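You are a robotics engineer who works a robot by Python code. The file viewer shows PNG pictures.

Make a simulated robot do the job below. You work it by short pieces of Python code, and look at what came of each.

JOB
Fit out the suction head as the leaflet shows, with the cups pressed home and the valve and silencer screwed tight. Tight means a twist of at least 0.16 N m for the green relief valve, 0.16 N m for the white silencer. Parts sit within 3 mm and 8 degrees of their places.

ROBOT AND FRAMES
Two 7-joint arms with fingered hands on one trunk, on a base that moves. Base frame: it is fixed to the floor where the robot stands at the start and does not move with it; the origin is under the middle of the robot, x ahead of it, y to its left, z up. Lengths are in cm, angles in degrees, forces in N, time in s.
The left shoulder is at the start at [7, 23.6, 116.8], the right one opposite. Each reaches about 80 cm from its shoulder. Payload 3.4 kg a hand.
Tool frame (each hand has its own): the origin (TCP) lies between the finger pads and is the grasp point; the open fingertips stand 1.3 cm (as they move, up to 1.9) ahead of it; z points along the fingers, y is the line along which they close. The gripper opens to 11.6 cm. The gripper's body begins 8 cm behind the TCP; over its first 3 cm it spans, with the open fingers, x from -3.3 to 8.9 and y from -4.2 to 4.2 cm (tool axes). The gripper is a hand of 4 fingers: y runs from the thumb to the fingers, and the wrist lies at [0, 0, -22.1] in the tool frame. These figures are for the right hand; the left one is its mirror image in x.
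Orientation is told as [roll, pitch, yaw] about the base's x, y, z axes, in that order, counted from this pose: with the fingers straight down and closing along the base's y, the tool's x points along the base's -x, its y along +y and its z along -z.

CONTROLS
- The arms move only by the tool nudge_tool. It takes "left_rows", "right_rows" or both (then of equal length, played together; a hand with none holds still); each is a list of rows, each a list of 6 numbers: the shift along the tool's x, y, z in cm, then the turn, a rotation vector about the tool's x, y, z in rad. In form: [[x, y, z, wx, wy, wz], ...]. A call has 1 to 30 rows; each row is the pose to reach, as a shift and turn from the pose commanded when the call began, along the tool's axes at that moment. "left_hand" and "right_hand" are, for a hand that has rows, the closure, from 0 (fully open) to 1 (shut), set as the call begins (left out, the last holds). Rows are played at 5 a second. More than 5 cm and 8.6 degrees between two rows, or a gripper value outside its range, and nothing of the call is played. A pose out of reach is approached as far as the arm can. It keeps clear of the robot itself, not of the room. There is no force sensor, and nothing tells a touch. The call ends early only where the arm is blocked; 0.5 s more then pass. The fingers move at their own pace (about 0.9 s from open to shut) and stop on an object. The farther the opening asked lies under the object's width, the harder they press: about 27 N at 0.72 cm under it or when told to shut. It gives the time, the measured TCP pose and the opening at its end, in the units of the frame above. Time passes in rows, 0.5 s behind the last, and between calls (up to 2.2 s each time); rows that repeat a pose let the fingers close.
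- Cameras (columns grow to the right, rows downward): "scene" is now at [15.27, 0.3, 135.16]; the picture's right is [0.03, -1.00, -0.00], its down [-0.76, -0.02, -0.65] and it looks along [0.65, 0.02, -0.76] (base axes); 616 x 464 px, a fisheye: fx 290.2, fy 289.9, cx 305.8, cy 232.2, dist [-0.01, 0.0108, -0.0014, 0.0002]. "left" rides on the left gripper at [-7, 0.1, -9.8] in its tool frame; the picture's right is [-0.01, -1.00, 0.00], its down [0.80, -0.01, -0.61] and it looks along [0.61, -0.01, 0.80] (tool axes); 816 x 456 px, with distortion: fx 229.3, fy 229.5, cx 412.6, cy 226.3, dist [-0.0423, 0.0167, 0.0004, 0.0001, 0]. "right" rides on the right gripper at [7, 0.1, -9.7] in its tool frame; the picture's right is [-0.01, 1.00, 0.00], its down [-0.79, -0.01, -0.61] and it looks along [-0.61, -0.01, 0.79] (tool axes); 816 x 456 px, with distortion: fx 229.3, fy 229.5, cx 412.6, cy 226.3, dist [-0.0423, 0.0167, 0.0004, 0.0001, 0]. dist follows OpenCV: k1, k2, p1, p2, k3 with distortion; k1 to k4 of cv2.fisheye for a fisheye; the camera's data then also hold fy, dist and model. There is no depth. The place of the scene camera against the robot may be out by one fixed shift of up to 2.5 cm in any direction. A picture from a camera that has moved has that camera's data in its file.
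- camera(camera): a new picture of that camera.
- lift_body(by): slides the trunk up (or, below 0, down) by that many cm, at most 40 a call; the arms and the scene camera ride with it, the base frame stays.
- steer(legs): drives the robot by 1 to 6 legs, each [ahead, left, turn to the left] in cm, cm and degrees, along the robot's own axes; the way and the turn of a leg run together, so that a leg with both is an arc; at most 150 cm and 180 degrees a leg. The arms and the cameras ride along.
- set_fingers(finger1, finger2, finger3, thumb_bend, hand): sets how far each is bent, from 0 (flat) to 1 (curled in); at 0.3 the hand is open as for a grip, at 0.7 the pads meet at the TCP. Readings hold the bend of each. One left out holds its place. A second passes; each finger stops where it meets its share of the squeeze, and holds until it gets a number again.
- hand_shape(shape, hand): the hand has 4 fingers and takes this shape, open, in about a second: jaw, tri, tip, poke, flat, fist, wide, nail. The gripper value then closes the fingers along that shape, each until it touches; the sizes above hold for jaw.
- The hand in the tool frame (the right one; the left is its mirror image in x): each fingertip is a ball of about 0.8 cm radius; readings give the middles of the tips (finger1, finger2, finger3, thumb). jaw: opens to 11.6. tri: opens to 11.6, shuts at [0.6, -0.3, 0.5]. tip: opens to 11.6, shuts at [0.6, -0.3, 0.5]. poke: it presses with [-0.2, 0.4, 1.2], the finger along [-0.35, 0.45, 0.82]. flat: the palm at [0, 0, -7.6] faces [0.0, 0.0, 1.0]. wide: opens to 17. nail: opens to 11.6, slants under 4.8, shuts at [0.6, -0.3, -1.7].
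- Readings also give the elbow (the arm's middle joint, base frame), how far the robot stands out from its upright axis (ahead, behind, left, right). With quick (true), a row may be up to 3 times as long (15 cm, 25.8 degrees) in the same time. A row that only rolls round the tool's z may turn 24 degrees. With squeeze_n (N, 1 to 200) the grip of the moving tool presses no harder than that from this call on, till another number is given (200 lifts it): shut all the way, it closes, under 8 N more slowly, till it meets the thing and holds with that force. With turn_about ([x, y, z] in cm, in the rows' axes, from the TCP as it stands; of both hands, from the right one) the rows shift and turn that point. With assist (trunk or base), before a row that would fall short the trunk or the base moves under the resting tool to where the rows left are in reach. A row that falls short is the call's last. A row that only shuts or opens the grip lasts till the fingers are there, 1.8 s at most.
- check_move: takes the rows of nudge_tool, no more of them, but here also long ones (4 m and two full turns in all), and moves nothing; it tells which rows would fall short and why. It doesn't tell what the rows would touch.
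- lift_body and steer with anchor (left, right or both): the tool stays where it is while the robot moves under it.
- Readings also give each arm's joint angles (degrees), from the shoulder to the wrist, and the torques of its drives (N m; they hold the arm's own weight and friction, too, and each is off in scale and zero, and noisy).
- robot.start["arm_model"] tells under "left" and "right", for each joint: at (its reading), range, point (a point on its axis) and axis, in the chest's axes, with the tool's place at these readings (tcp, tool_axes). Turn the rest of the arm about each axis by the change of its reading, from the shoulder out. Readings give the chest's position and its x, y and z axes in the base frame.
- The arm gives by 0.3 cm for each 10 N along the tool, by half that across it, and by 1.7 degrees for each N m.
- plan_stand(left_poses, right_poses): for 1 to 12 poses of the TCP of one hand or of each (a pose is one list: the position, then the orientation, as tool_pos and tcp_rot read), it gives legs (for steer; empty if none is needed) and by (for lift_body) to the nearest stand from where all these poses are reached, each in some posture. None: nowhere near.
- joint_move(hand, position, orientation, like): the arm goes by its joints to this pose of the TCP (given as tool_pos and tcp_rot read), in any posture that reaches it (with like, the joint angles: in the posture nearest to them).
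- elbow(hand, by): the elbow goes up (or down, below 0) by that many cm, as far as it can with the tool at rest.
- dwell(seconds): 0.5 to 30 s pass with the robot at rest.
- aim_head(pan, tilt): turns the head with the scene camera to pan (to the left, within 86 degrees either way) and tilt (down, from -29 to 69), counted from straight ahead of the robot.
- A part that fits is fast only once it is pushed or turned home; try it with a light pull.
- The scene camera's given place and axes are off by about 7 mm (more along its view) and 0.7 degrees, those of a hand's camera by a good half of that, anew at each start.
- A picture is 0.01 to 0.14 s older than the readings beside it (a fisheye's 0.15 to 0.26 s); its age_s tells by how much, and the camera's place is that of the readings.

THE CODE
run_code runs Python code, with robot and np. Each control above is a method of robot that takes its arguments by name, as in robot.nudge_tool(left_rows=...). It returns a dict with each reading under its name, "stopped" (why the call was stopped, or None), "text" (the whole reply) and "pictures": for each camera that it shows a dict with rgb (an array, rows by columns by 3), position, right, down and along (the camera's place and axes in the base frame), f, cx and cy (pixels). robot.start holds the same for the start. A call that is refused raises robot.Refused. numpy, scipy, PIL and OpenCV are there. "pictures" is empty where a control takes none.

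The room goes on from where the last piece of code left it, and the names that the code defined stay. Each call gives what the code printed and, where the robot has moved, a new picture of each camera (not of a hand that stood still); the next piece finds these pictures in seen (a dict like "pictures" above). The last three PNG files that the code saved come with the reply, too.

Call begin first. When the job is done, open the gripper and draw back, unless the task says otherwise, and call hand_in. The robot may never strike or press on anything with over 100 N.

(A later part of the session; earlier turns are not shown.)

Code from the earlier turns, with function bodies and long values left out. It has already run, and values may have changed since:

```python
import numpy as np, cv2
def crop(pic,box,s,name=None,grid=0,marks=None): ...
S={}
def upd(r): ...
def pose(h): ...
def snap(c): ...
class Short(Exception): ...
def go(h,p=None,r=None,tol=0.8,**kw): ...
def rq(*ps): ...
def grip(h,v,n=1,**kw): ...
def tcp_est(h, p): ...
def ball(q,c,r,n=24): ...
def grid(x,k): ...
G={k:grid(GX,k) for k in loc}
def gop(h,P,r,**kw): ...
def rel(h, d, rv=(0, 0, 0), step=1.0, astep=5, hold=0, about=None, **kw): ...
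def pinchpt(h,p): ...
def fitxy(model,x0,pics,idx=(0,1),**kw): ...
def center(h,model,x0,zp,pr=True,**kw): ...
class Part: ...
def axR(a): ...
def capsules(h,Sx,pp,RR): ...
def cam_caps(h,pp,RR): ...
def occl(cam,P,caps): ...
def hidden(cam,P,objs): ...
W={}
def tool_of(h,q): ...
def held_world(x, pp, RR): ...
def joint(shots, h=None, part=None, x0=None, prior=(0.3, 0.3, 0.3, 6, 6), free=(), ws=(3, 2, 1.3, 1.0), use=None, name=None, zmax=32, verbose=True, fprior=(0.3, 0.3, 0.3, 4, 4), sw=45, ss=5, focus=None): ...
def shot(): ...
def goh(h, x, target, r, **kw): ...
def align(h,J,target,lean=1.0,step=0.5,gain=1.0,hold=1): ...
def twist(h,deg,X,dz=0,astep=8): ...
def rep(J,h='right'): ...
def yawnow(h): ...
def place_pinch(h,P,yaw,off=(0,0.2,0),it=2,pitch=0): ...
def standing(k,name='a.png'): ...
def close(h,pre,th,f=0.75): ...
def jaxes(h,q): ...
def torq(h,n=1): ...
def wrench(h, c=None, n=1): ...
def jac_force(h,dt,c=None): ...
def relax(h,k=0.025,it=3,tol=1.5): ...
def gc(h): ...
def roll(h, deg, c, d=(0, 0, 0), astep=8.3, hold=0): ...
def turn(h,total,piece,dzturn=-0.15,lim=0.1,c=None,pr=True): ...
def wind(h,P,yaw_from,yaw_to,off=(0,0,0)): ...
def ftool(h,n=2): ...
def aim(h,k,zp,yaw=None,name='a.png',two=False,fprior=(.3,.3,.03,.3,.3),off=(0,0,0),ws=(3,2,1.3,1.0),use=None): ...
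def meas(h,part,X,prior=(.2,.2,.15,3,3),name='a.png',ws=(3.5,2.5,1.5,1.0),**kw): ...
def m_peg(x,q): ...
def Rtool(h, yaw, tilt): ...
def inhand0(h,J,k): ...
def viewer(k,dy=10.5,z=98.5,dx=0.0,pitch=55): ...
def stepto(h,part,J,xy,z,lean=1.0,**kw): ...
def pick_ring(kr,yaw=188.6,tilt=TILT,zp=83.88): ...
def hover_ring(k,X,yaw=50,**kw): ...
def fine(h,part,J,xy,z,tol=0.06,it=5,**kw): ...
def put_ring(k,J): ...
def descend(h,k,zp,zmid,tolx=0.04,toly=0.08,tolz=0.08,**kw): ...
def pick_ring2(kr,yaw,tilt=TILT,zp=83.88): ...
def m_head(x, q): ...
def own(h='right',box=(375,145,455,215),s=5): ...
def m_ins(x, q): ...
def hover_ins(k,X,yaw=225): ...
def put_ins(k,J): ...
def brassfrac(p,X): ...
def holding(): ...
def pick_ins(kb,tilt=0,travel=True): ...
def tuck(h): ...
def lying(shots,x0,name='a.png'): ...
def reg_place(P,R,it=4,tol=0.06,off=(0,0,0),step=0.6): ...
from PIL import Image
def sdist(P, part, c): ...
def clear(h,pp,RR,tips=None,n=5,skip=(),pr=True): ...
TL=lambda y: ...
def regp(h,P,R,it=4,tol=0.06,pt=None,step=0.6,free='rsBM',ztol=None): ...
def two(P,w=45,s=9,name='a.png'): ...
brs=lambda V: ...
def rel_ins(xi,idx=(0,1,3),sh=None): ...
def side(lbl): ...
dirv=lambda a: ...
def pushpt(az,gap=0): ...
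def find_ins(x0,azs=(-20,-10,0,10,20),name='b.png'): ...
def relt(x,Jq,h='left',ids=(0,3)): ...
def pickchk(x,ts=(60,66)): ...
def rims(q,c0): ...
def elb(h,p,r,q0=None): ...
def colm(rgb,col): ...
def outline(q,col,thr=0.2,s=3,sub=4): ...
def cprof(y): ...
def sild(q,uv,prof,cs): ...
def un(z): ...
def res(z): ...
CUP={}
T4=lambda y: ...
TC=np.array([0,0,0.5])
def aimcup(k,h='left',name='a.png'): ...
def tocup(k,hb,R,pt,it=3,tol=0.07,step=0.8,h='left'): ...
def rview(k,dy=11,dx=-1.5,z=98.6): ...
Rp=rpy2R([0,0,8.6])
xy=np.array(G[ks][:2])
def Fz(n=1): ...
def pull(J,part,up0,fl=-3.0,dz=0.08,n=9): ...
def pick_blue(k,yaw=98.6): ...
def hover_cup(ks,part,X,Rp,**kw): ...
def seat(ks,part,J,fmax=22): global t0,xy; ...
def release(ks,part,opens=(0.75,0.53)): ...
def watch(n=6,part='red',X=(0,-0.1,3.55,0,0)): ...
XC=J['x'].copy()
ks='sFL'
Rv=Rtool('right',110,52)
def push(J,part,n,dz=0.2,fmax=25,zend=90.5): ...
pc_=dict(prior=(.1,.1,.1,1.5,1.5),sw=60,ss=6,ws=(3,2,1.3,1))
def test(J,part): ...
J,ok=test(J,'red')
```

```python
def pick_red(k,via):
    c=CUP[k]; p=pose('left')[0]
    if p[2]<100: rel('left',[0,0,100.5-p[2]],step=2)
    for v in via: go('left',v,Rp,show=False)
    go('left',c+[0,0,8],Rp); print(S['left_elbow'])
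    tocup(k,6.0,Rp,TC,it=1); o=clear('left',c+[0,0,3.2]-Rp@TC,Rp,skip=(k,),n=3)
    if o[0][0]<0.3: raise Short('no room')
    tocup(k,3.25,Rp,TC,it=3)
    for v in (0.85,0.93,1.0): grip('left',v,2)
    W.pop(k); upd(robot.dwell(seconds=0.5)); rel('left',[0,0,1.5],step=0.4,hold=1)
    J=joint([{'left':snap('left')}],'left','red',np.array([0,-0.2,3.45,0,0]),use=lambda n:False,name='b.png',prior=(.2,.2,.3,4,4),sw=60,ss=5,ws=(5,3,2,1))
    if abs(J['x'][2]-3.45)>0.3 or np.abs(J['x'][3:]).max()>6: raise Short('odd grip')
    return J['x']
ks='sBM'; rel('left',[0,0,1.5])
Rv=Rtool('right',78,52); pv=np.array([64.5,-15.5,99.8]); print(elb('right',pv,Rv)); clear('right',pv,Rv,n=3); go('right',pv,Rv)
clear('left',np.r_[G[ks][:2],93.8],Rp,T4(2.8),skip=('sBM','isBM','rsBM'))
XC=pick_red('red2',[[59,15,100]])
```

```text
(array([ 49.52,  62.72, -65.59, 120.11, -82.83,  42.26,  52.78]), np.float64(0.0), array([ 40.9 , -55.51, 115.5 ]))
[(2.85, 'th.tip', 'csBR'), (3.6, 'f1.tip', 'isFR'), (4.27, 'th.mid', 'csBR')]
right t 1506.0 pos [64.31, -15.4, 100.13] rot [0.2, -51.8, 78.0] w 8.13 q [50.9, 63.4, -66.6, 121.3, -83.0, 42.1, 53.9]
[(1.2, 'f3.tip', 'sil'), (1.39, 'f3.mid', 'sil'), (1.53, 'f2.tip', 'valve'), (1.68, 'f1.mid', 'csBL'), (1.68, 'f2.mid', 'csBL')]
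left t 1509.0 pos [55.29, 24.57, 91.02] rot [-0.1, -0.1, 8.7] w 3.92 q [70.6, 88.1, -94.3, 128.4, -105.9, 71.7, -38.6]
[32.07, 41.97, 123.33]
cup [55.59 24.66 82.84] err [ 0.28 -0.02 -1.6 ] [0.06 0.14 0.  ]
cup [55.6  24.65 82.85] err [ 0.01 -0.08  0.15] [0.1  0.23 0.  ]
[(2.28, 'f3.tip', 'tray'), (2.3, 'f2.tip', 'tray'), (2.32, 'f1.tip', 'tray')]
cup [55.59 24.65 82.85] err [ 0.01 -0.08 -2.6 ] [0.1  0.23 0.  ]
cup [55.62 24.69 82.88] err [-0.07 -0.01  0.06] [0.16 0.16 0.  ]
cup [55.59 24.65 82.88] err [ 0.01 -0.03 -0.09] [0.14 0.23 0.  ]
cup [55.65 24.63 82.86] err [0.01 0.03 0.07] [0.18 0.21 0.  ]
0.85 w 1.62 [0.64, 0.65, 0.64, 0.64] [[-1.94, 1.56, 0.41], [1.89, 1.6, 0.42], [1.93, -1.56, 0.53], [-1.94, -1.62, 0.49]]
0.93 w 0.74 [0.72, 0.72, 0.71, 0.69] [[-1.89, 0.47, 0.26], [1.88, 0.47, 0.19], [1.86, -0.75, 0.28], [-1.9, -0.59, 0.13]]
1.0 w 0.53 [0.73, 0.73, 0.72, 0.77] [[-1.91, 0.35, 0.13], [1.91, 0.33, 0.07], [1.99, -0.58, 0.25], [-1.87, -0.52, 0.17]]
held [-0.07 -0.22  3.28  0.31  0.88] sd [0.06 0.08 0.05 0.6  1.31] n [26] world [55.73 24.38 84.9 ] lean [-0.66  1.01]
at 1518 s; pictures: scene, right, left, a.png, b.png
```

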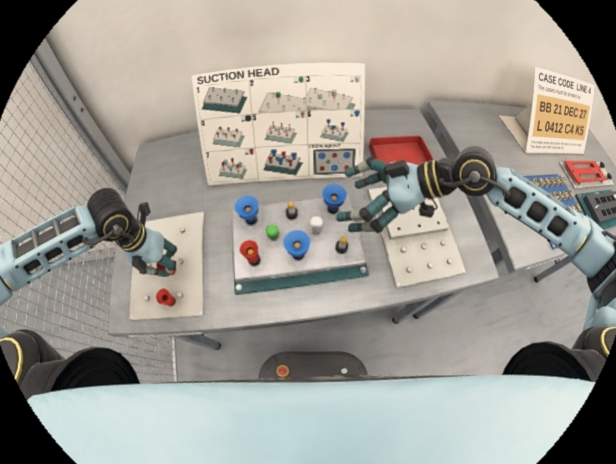

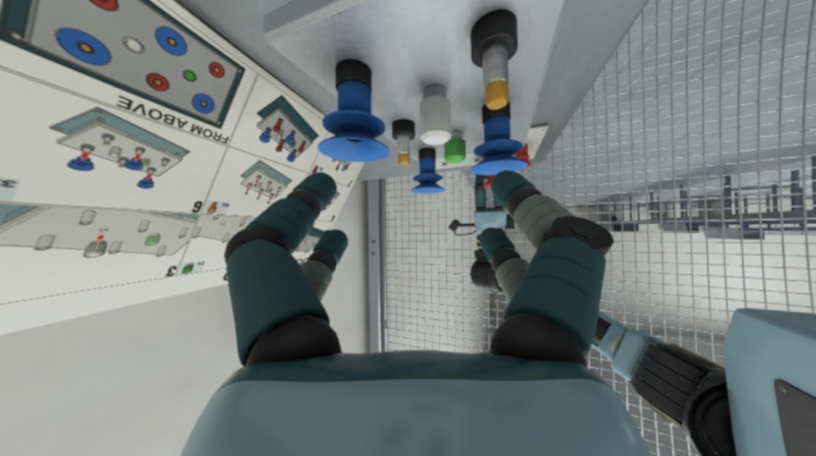

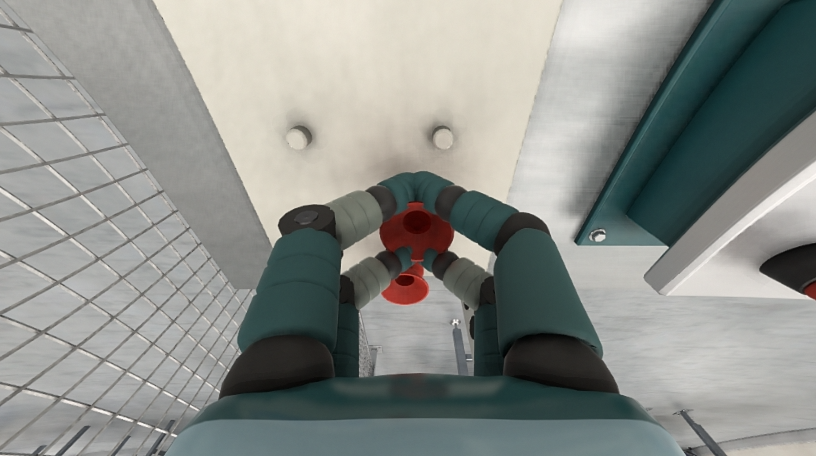

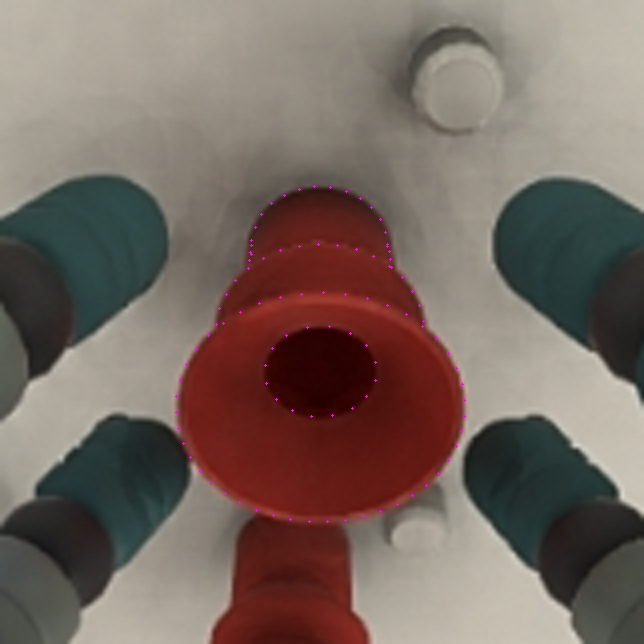

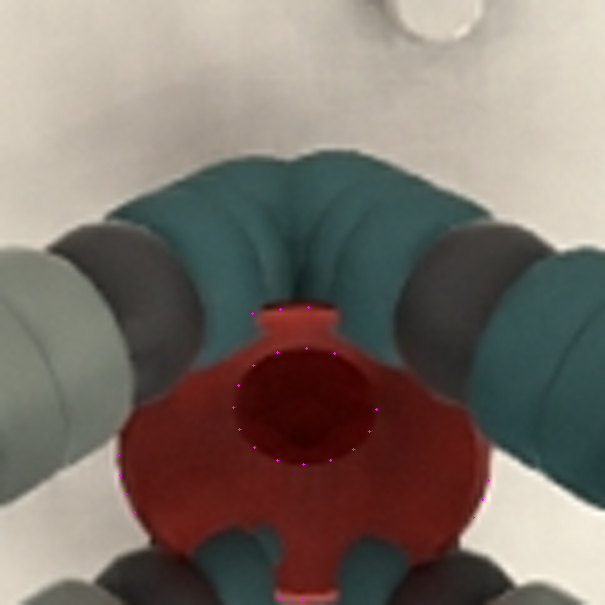

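```python
rel('left',[0,0,3],step=1); go('left',[61,22,101],Rp,step=2,show=False)
goh('left',XC,[*G[ks][:2],97.3],Rp,show=False); goh('left',XC,[*G[ks][:2],94.6],Rp,hold=1,step=1)
J=meas('left','red',XC,prior=(.15,.15,.15,3,3),sw=60,ss=6)
```

```text
left t 1525.0 pos [67.57, -3.74, 97.86] rot [-0.2, -0.1, 8.4] w 0.06 q [82.7, 25.5, -89.3, 95.7, -97.0, 88.1, -11.5]
held [-0.06 -0.32  3.39  0.83  2.19] sd [0.03 0.05 0.02 0.35 0.76] n [32, 29] world [67.78 -3.97 94.41] lean [-1.13  2.15]
at 1525 s; pictures: scene, left, a.png
```

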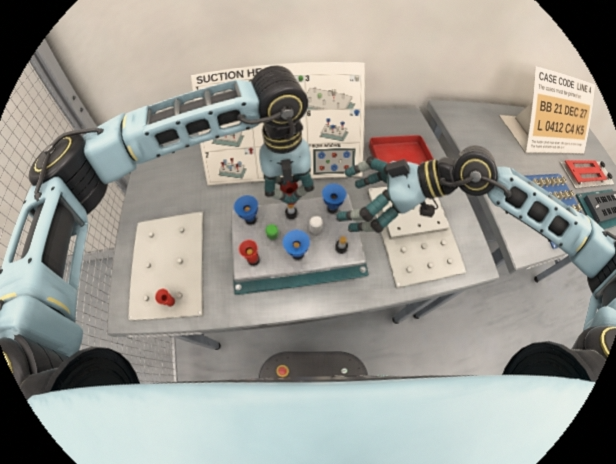

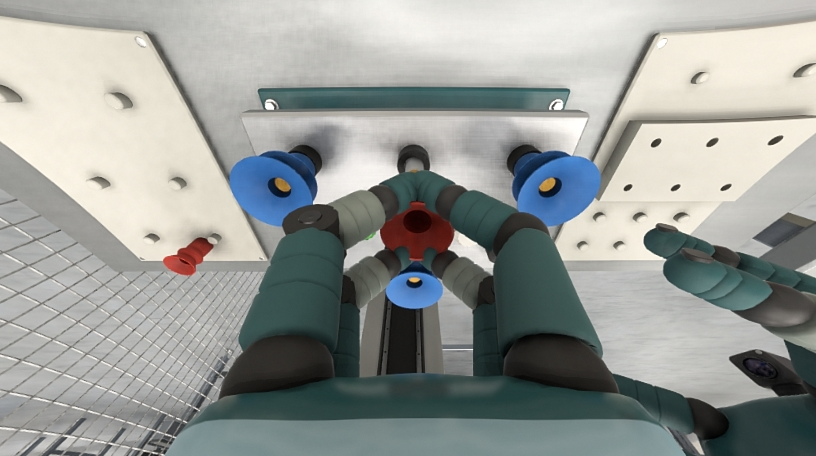

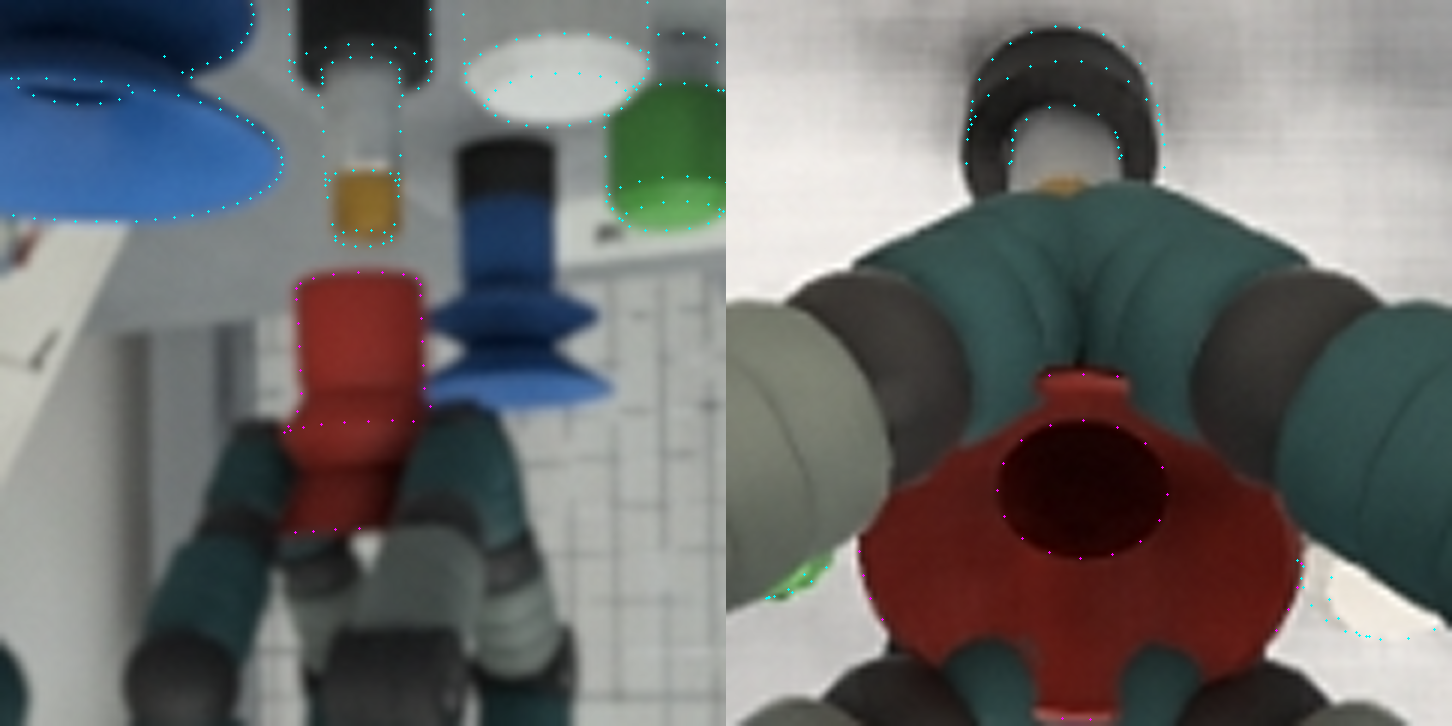

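```python
J=seat(ks,'red',J); J,ok=test(J,'red'); print(ok)
if ok: release(ks,'red',(0.85,0.66))
```

```text
z 93.8 err [-0.01 -0.02] lean [-0.09  0.18] x [-0.06 -0.33  3.4   0.84  2.37] F [ 0.12 -0.47 -0.  ] tq [12.47, -0.54, 6.36, 0.88]
z 93.07 err [0.1  0.03] lean [-0.01  0.32] x [-0.05 -0.34  3.4   0.76  2.43] F [-0.24 -0.14 -0.04] tq [11.93, -1.19, 6.3, 0.16]
   F [-0.25  0.42  1.72]
z 92.24 err [-0.11 -0.04] lean [-0.21  0.12] x [-0.07 -0.33  3.4   0.98  2.33] F [ 0.27 -0.04  0.04] tq [12.14, -0.74, 6.54, 0.37]
   F [0.17 0.43 0.87]
z 91.36 err [-0.06  0.12] lean [-0.41  0.47] x [-0.08 -0.36  3.39  1.15  2.65] F [ 0.7  -1.95  0.08] tq [12.82, 0.76, 6.35, 0.72]
   F [ 0.59 -1.45 -0.6 ]
z 90.88 err [-0.08  0.06] lean [-0.5   0.84] x [-0.07 -0.38  3.38  1.14  3.03] F [ 1.63 -1.65  0.08] tq [11.4, -0.58, 5.7, 0.35]
   F [ 1.46 -1.07  1.74]
cup z 90.61 err [-0.04  0.07] tcp 94.01 x [-0.08 -0.37  3.39  1.32  2.96] F [ 0.39 -0.56  1.32] w 0.06 tips [[0.24, 0.23], [0.2, 0.19], [-0.49, 0.27], [-0.47, 0.21]]
cup z 90.45 err [-0.01 -0.02] tcp 93.84 x [-0.08 -0.37  3.38  1.26  2.83] F [ 0.75 -2.01  3.19] w 0.07 tips [[0.24, 0.23], [0.2, 0.19], [-0.49, 0.27], [-0.47, 0.21]]
cup z 90.44 err [-0.02 -0.03] tcp 93.82 x [-0.08 -0.36  3.36  1.21  2.81] F [ 0.5  -2.14  7.16] w 0.12 tips [[0.24, 0.23], [0.2, 0.19], [-0.49, 0.27], [-0.47, 0.21]]
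cup z 90.42 err [-0.02 -0.04] tcp 93.78 x [-0.07 -0.35  3.35  1.45  2.96] F [ 0.72 -2.06 11.46] w 0.14 tips [[0.24, 0.23], [0.2, 0.19], [-0.49, 0.27], [-0.29, 0.25]]
cup z 90.43 err [-0.05 -0.05] tcp 93.74 x [-0.05 -0.32  3.3   1.02  2.95] F [ 0.79 -1.66 15.91] w 0.18 tips [[0.24, 0.23], [0.2, 0.19], [-0.49, 0.27], [-0.24, 0.06]]
cup z 90.44 err [-0.03 -0.04] tcp 93.73 x [-0.05 -0.3   3.28  0.95  2.8 ] F [ 0.6  -2.9  19.02] w 0.17 tips [[0.27, 0.17], [0.2, 0.19], [-0.49, 0.27], [-0.24, 0.16]]
cup z 90.43 err [-0.03 -0.03] tcp 93.71 x [-0.06 -0.28  3.26  1.    2.63] F [ 0.66 -2.98 24.28] w 0.17 tips [[0.27, 0.17], [0.29, 0.18], [-0.41, 0.19], [-0.24, 0.16]]
unload [ 0.23 -3.36 12.04]
unload [-1.52 -2.11  4.34]
unload [-0.58 -1.82  1.91]
cup z 90.45 err [-0.03  0.  ] tcp 93.81 F [-0.17 -0.72 -1.19] w 0.14
cup z 90.45 err [-0.03 -0.02] tcp 93.83 F [-0.72  1.11 -3.99] w 0.13
cup z 90.45 err [-0.03 -0.02] tcp 93.82 F [ 1.43  1.69 -1.69] w 0.13
cup z 90.44 err [-0.03 -0.03] tcp 93.83 F [ 2.06  0.58 -3.35] w 0.12
cup z 90.46 err [-0.04 -0.03] tcp 93.84 F [ 0.23  0.09 -4.16] w 0.12
True
before opening [-0.43 -0.12  3.74]
0.85 w 1.76 [0.64, 0.65, 0.63, 0.64] [[-1.92, 1.59, 0.38], [1.9, 1.58, 0.36], [1.85, -1.76, 0.52], [-1.79, -1.7, 0.53]]
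0.66 w 3.9 [0.56, 0.56, 0.56, 0.57] [[-1.88, 2.8, 0.44], [1.89, 2.77, 0.53], [1.92, -2.83, 0.49], [-1.75, -2.82, 0.47]]
csBM [67.72 -3.74 90.46] lean [-0.38 -0.36] sd [0.01 0.02 0.01 0.23 0.24]
at 1558 s; pictures: scene, left, a.png, c.png
```

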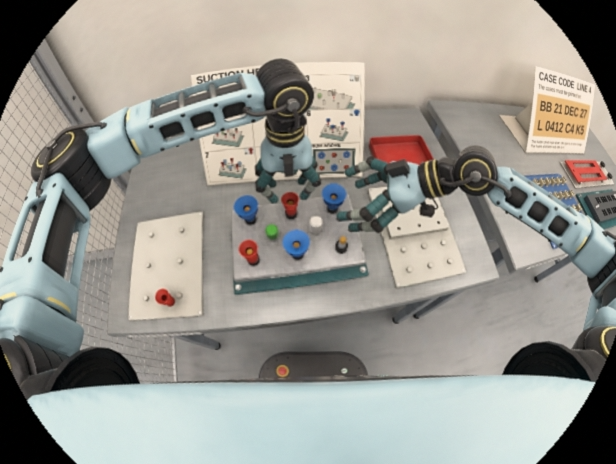

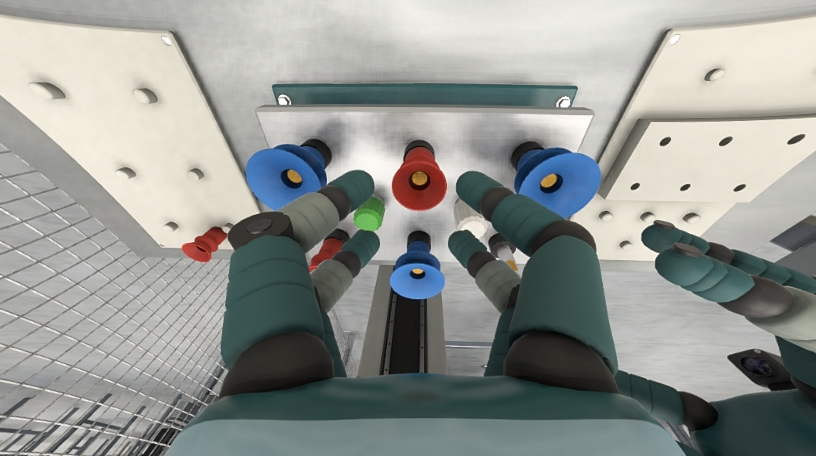

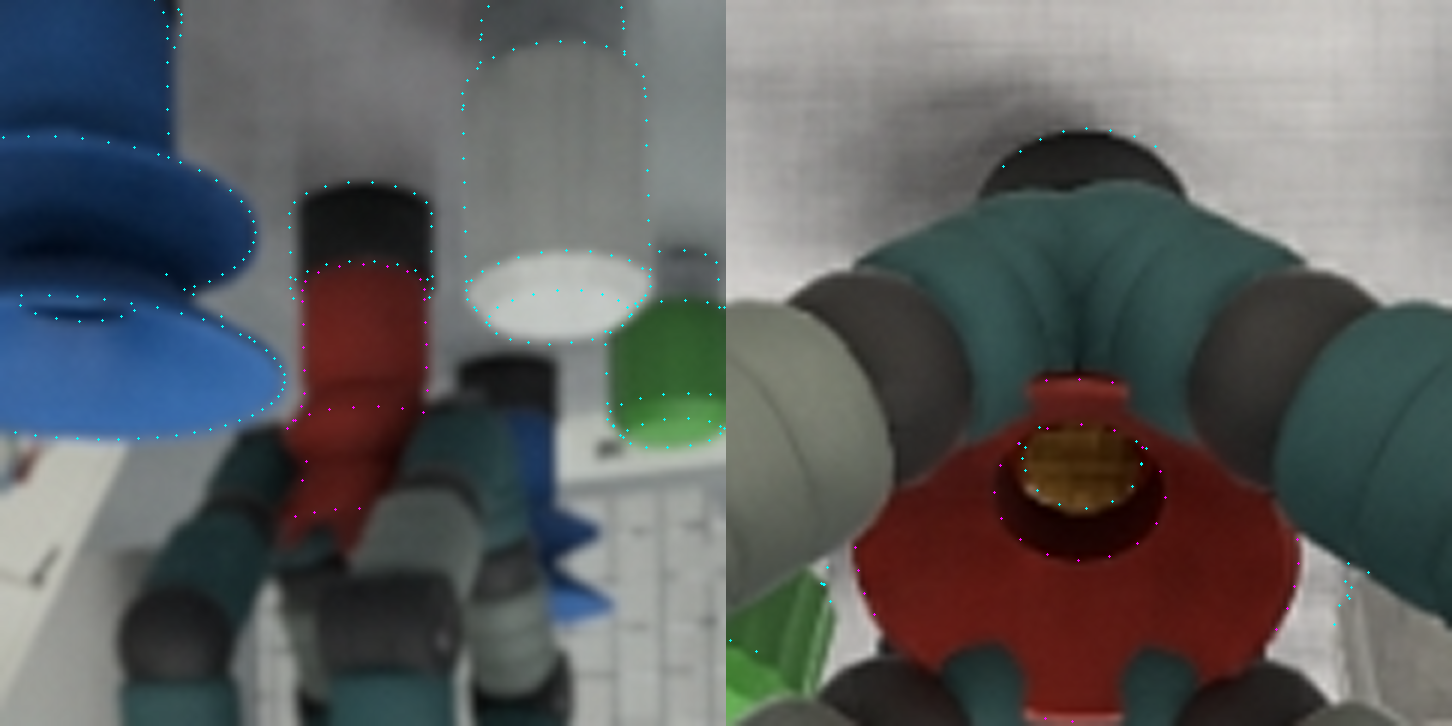

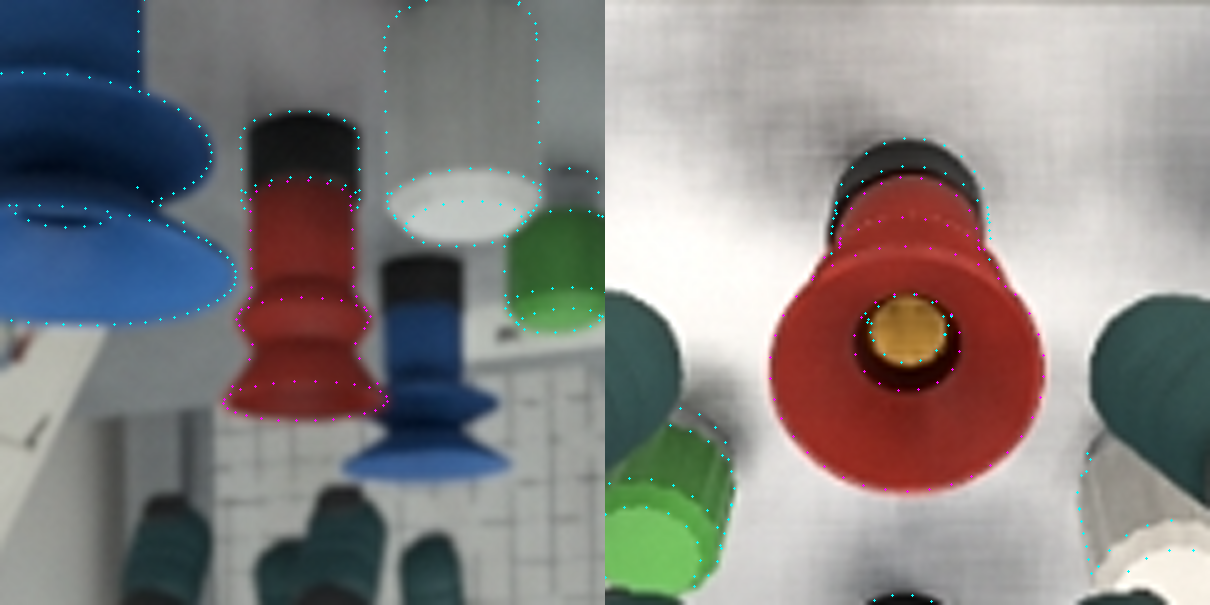

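```python
ks='sFR'; rel('left',[0,0,1.5])
Rv=Rtool('right',92,52); pv=np.array([61.5,-25.5,99.0]); print(elb('right',pv,Rv)); go('right',pv,Rv)
for z in (90.8,86.6): print(elb('left',np.r_[CUP['red3'][:2],z],Rp))
print(elb('left',np.r_[G[ks][:2],94],Rp))
XC=pick_red('red3',[[61,16,100.5],[55,24,92]])
```

```text
(array([ 43.84,  74.98, -60.53, 112.68, -55.36,  57.07,  14.14]), np.float64(0.0), array([ 36.5 , -58.32, 118.68]))
right t 1559.7 pos [61.34, -25.36, 98.89] rot [-0.5, -52.6, 92.4] w 8.13 q [42.5, 75.6, -60.2, 113.7, -55.1, 55.7, 13.3]
(array([  42.94,   99.22,  -73.98,  140.48, -110.27,   65.58,  -34.79]), np.float64(0.004), array([ 28.1 ,  42.04, 126.39]))
(array([  38.73,   93.97,  -77.39,  135.56, -117.5 ,   61.62,  -32.48]), np.float64(0.003), array([ 29.7 ,  42.09, 124.33]))
(array([  86.93,    7.6 , -101.73,   95.84,  -94.36,   78.21,    7.47]), np.float64(0.0), array([ 56.13,  15.51, 122.55]))
left t 1565.1 pos [48.64, 23.75, 90.75] rot [-0.1, -0.1, 8.5] w 3.89 q [64.9, 98.9, -95.3, 141.3, -112.2, 68.4, -35.1]
[27.25, 42.16, 124.94]
cup [48.84 24.02 82.85] err [ 0.22  0.23 -1.29] [0.17 0.2  0.  ]
cup [48.86 24.08 82.87] err [ 0.01 -0.01  0.03] [0.18 0.03 0.  ]
[(2.25, 'f2.tip', 'tray'), (2.28, 'f1.tip', 'tray'), (2.29, 'f3.tip', 'tray')]
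cup [48.86 24.08 82.87] err [ 0.01 -0.01 -2.72] [0.18 0.03 0.  ]
cup [48.94 24.11 82.86] err [-0.06  0.09  0.12] [0.18 0.05 0.  ]
cup [48.87 24.11 82.86] err [-0.05 -0.01  0.01] [0.09 0.03 0.  ]
0.85 w 1.73 [0.64, 0.64, 0.65, 0.64] [[-1.92, 1.6, 0.37], [1.91, 1.68, 0.32], [1.87, -1.59, 0.46], [-1.74, -1.65, 0.53]]
0.93 w 0.7 [0.71, 0.71, 0.72, 0.68] [[-1.85, 0.71, 0.22], [1.93, 0.72, 0.15], [1.97, -0.47, 0.24], [-1.75, -0.69, 0.36]]
1.0 w 0.34 [0.72, 0.72, 0.73, 0.75] [[-1.9, 0.41, 0.23], [1.85, 0.45, 0.24], [1.95, -0.24, 0.16], [-1.87, -0.43, 0.23]]
held [-0.11 -0.28  3.35  1.34  3.38] sd [0.06 0.09 0.05 0.56 1.37] n [29] world [48.97 23.93 84.92] lean [-1.87  3.29]
at 1573 s; pictures: scene, right, left, a.png, b.png
```

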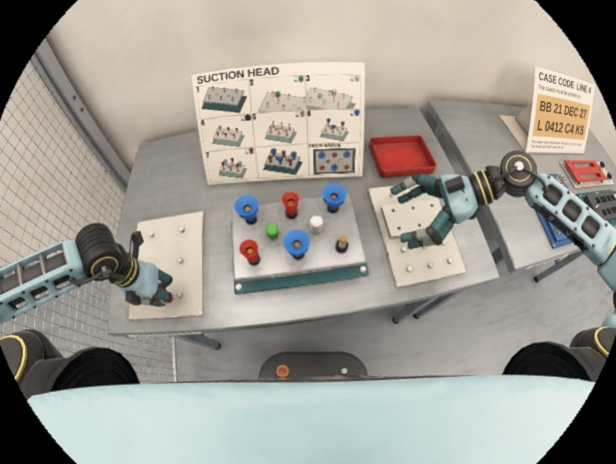

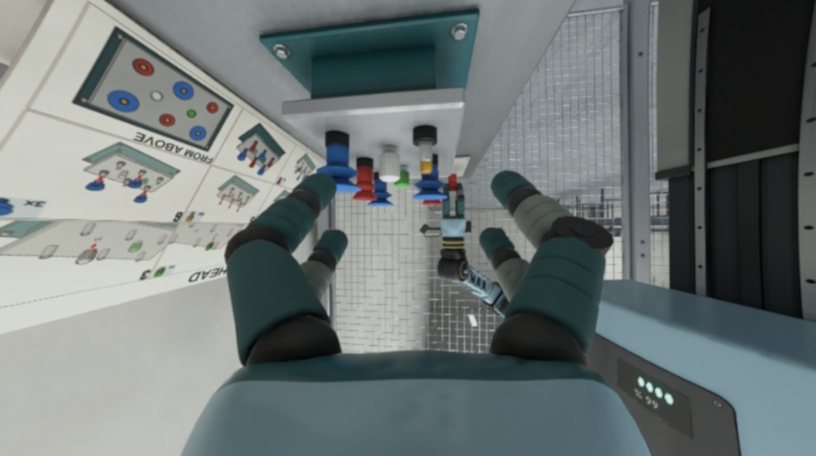

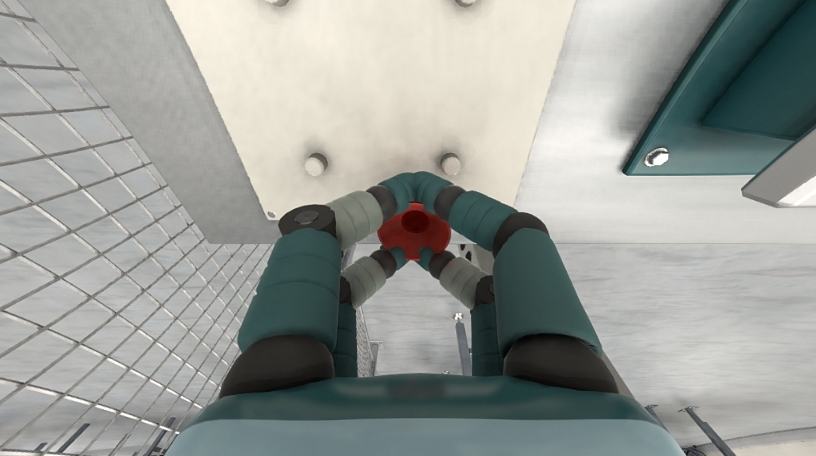

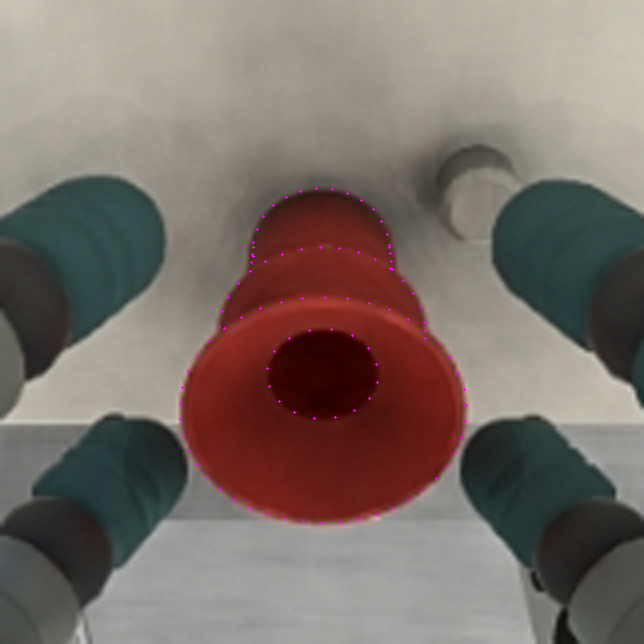

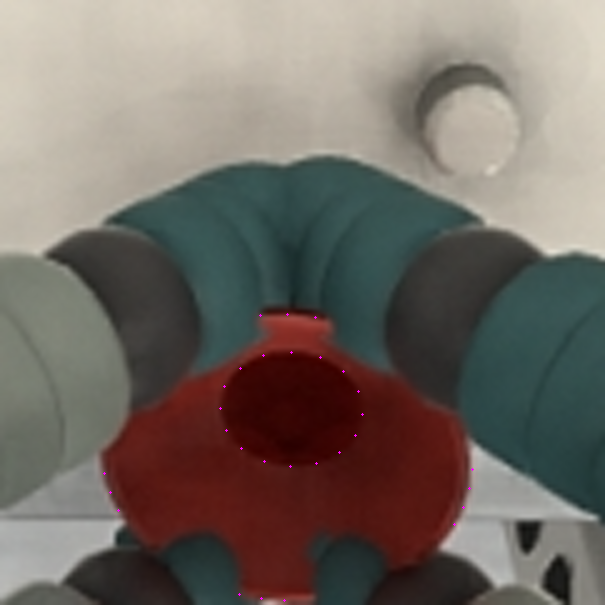

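```python
rel('left',[1,0,1.5],step=1); go('left',[56,24,94],Rp,step=2,show=False); go('left',[61,20,101.5],Rp,step=2,show=False)
goh('left',XC,[*G[ks][:2],97.5],Rp,show=False); goh('left',XC,[*G[ks][:2],94.6],Rp,hold=1,step=1)
J=meas('left','red',XC,prior=(.15,.15,.15,3,3),sw=60,ss=6)
```

```text
left t 1582.0 pos [59.47, -13.7, 98.17] rot [0.0, -0.1, 8.5] w 0.13 q [79.4, 10.1, -86.9, 99.5, -100.3, 92.8, 7.2]
held [-0.09 -0.4   3.38  1.41  4.46] sd [0.02 0.05 0.02 0.35 0.79] n [31, 28] world [ 59.64 -14.01  94.77] lean [-2.03  4.21]
at 1582 s; pictures: scene, left, a.png
```

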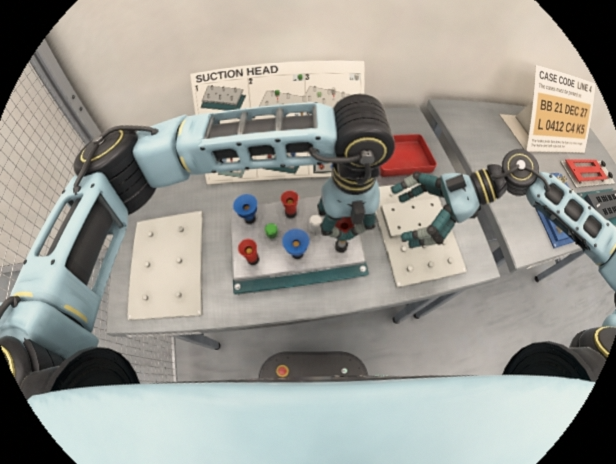

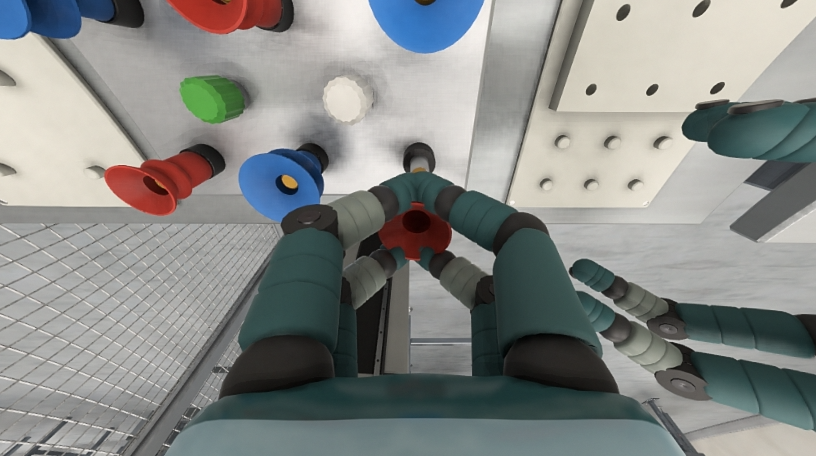

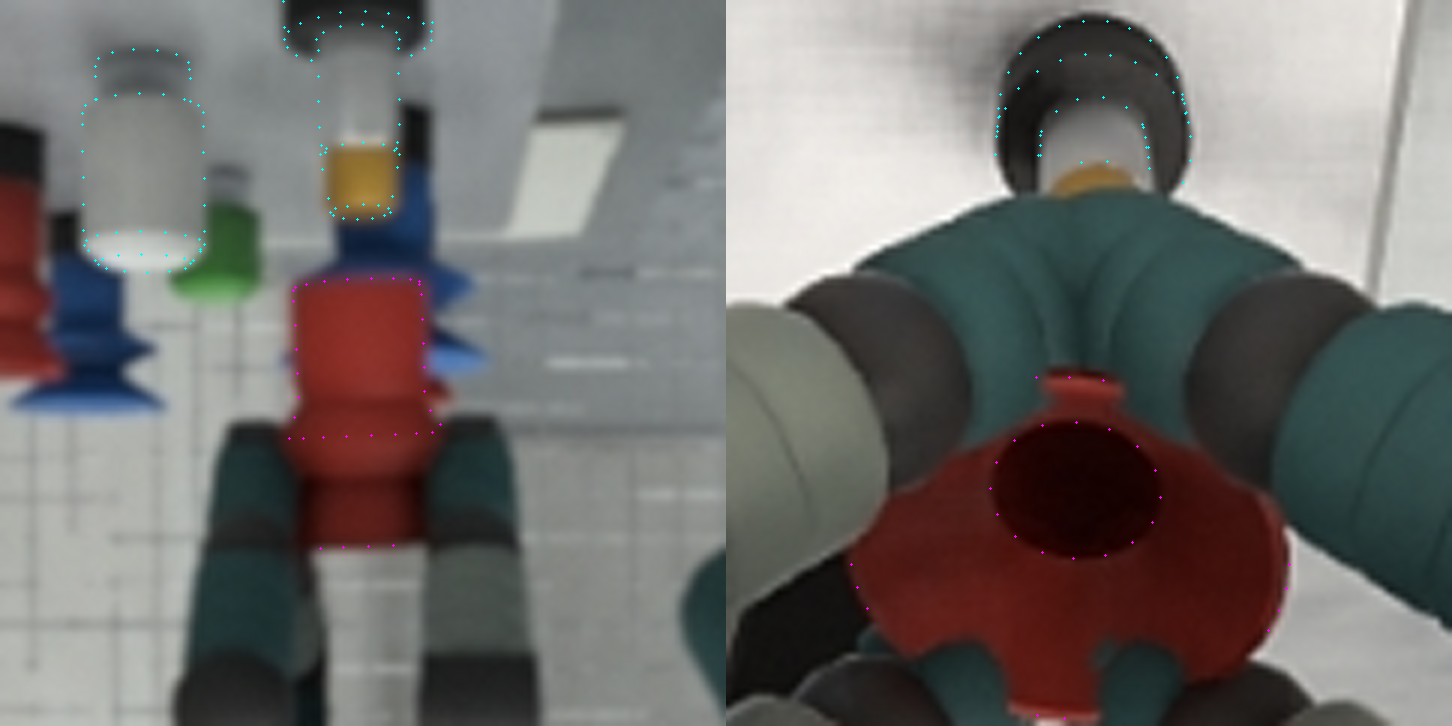

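```python
J=seat(ks,'red',J); J,ok=test(J,'red'); print(ok)
if ok: release(ks,'red',(0.85,0.64))
```

```text
z 93.83 err [0.02 0.05] lean [0.06 0.87] x [-0.09 -0.44  3.39  1.47  5.14] F [-0.27 -0.77 -0.02] tq [11.26, -1.3, 6.28, 0.82]
z 93.03 err [-0.02  0.03] lean [0.04 1.37] x [-0.07 -0.48  3.4   1.32  5.69] F [-0.08 -0.22  0.03] tq [10.83, -0.98, 6.43, 0.79]
   F [-0.03  0.22  1.14]
z 92.14 err [-0.08 -0.02] lean [0.21 0.89] x [-0.05 -0.45  3.42  1.02  5.1 ] F [2.74 0.13 0.02] tq [10.07, -1.25, 6.08, 1.78]
   F [2.6  0.45 1.5 ]
z 91.5 err [0.01 0.08] lean [0.52 0.88] x [-0.05 -0.45  3.43  0.91  5.06] F [-0.01 -1.33 -0.02] tq [10.88, -1.07, 6.18, 0.96]
   F [ 0.13 -0.73  0.89]
z 90.64 err [-0.03  0.  ] lean [0.99 0.5 ] x [ 0.   -0.44  3.45  0.49  4.68] F [-0.2  -0.32 -0.  ] tq [10.76, -1.86, 6.13, 0.93]
   F [0.03 0.24 1.57]
cup z 90.49 err [ 0.   -0.02] tcp 93.96 x [-0.02 -0.41  3.45  1.11  4.49] F [0.65 1.72 0.12] w 0.14 tips [[0.27, 0.26], [0.49, 0.22], [-0.33, 0.17], [-0.39, 0.23]]
cup z 90.49 err [ 0.02 -0.01] tcp 93.93 x [-0.01 -0.38  3.42  1.04  4.14] F [-0.97  1.77  5.97] w 0.15 tips [[0.27, 0.26], [0.49, 0.22], [-0.33, 0.17], [-0.39, 0.23]]
cup z 90.5 err [0.01 0.01] tcp 93.92 x [-0.01 -0.35  3.41  1.05  3.78] F [0.37 1.77 9.11] w 0.15 tips [[0.27, 0.26], [0.49, 0.22], [-0.33, 0.17], [-0.39, 0.23]]
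cup z 90.47 err [-0.01  0.01] tcp 93.91 x [ 0.02 -0.32  3.42  1.08  3.55] F [ 0.52  1.79 13.2 ] w 0.2 tips [[0.27, 0.26], [0.49, 0.22], [-0.33, 0.17], [-0.39, 0.23]]
cup z 90.47 err [-0.01  0.02] tcp 93.87 x [ 0.01 -0.31  3.38  1.01  3.32] F [ 0.85  0.76 19.09] w 0.19 tips [[0.27, 0.26], [0.49, 0.22], [-0.33, 0.17], [-0.39, 0.23]]
cup z 90.47 err [-0.01  0.01] tcp 93.84 x [ 0.01 -0.29  3.36  0.97  3.2 ] F [ 1.07  0.6  24.66] w 0.24 tips [[0.27, 0.26], [0.49, 0.22], [-0.19, 0.17], [-0.39, 0.23]]
unload [0.33 0.44 9.16]
unload [0.45 1.12 4.1 ]
unload [0.39 1.03 2.48]
cup z 90.49 err [-0.02  0.07] tcp 93.96 F [-1.35  0.51 -0.66] w 0.13
cup z 90.48 err [-0.03  0.07] tcp 93.96 F [-2.02  0.59 -1.08] w 0.13
cup z 90.47 err [-0.03  0.07] tcp 93.98 F [-0.83  0.38 -3.66] w 0.07
True
before opening [-1.53  0.84  2.94]
0.85 w 1.91 [0.64, 0.64, 0.63, 0.63] [[-1.82, 1.58, 0.6], [1.96, 1.75, 0.39], [1.85, -1.79, 0.55], [-1.78, -1.7, 0.52]]
0.64 w 4.21 [0.56, 0.56, 0.56, 0.55] [[-1.93, 2.89, 0.55], [1.94, 2.87, 0.4], [1.92, -2.91, 0.52], [-1.84, -2.92, 0.41]]
csFR [ 59.65 -14.1   90.51] lean [-0.76 -0.19] sd [0.01 0.02 0.01 0.22 0.24]
at 1609 s; pictures: scene, left, a.png, c.png
```

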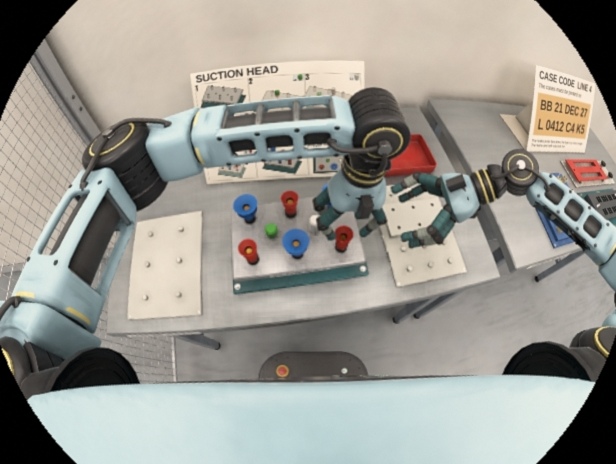

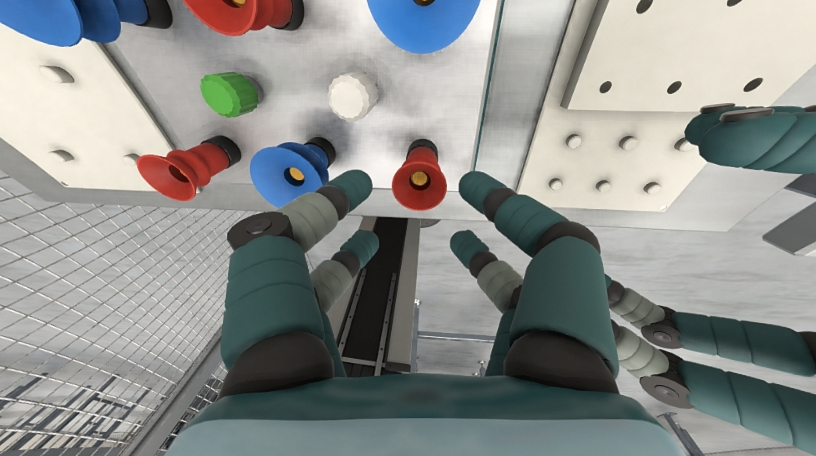

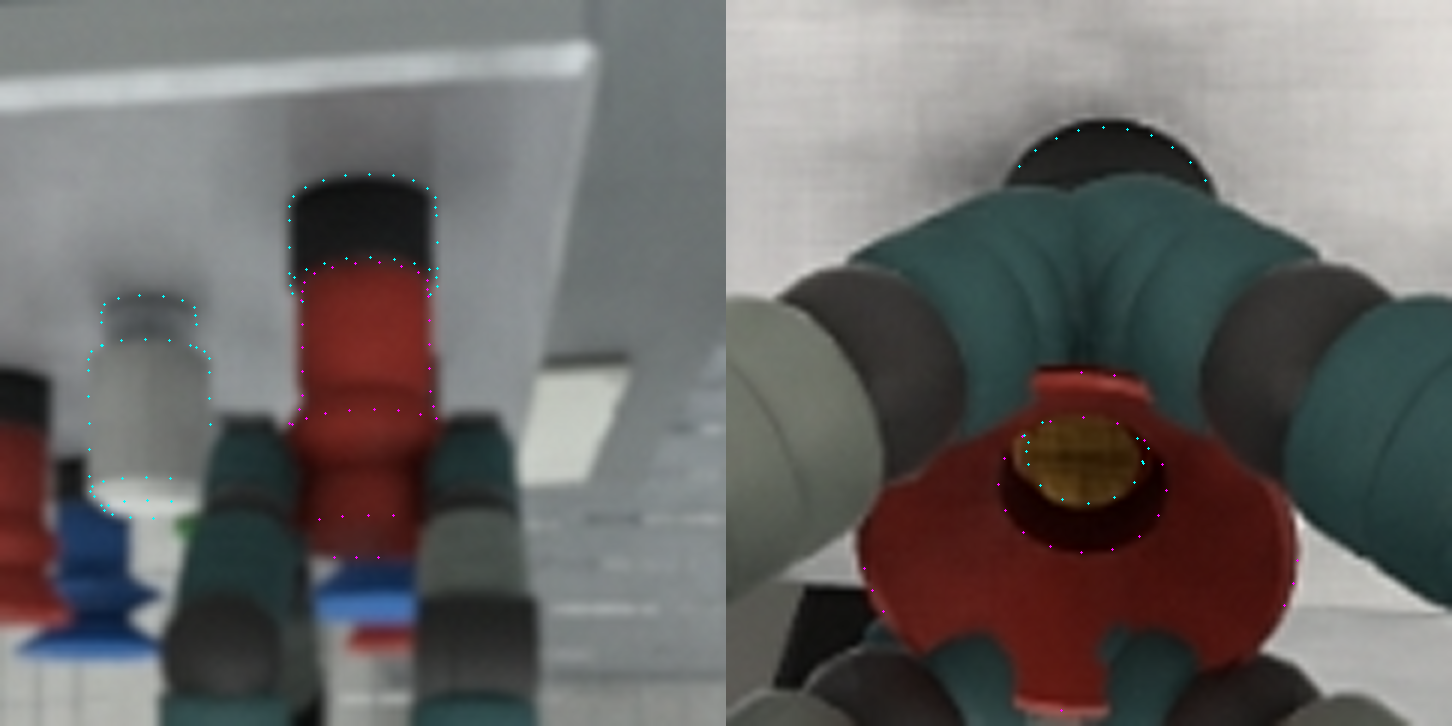

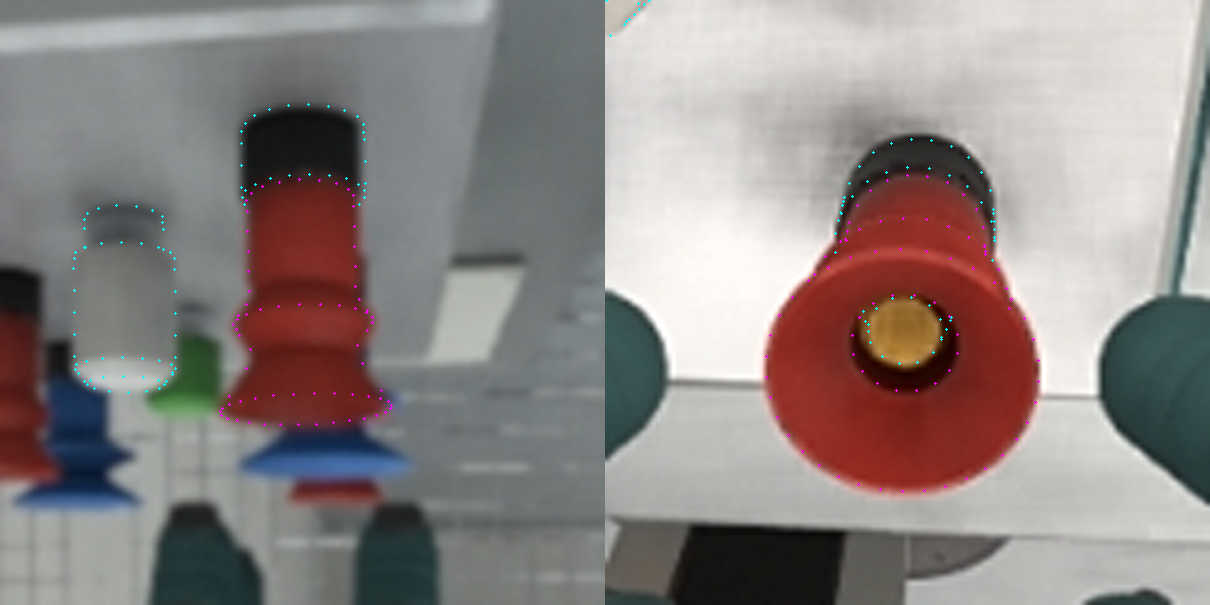

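```python
rel('left',[0,0,4],step=1); grip('left',0.0,3,squeeze_n=200); grip('right',0.0,2)
go('left',[57,-5,103],Rp,hold=1); sA=shot()
go('left',[64,17,99.5],[0,30,60],show=False); go('left',[62,18,98.5],[0,52,95],hold=1); sB=shot()
J=joint([sA,sB],free=[k for k in W if k[0]=='c']+['valve','sil'],fprior=(.15,.15,.2,2,2),zmax=40,ws=(2.5,1.5,1))
for k in W:
    if k[0]=='c': print(k,W[k][0],'offset from stem',J['O'][k][1][:2]-G[k[1:]][:2])
crop(sA['left'],(160,0,680,300),3,'a.png')
Image.fromarray(crop(sB['left'],(260,40,680,260),4)[::-1,::-1].copy()).save('b.png')
```

```text
0.0 w 11.62 [0.3, 0.3, 0.3, 0.3] [[-1.94, 6.54, 0.49], [1.9, 6.6, 0.46], [1.91, -6.62, 0.47], [-1.79, -6.68, 0.45]]
0.0 w 11.54 [0.3, 0.29, 0.3, 0.3] [[1.89, 6.57, 0.52], [-1.93, 6.69, 0.56], [-1.86, -6.59, 0.49], [1.87, -6.61, 0.42]]
left t 1613.7 pos [57.31, -4.98, 102.77] rot [-0.1, -0.2, 8.8] w 11.63 q [82.1, 28.1, -81.2, 118.6, -93.9, 97.8, 8.3]
left t 1618.4 pos [62.06, 18.0, 98.52] rot [0.1, 51.9, 95.0] w 11.63 q [51.2, 86.7, -71.0, 105.1, -41.3, 60.0, -0.8]
csBL [66.27  5.05 90.5 ] lean [0.3  0.93] sd [0.02 0.02 0.01 0.23 0.23]
csFM [58.2  -5.18 90.5 ] lean [ 0.35 -0.08] sd [0.02 0.02 0.01 0.24 0.28]
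csBR [ 69.01 -12.58  90.47] lean [ 0.01 -1.2 ] sd [0.01 0.02 0.01 0.16 0.19]
csFL [56.87  3.65 90.49] lean [-0.13  0.56] sd [0.02 0.02 0.01 0.24 0.28]
csBM [67.59 -3.82 90.48] lean [0.6  0.82] sd [0.02 0.04 0.01 0.31 0.45]
csFR [ 59.57 -14.03  90.5 ] lean [ 0.   -0.56] sd [0.01 0.02 0.01 0.19 0.24]
valve [62.28 -0.01 89.08] lean [-0.51 -0.11] sd [0.02 0.03 0.01 0.38 0.5 ]
sil [63.59 -8.96 89.1 ] lean [0.35 0.49] sd [0.01 0.03 0.01 0.25 0.38]
csBL blue offset from stem [-0.09 -0.09]
csFM blue offset from stem [-0.02  0.02]
csBR blue offset from stem [-0.05  0.08]
csFL red offset from stem [-0.   -0.05]
csBM red offset from stem [-0.12 -0.06]
csFR red offset from stem [-0.    0.07]
at 1618 s; pictures: scene, right, left, a.png, b.png
```

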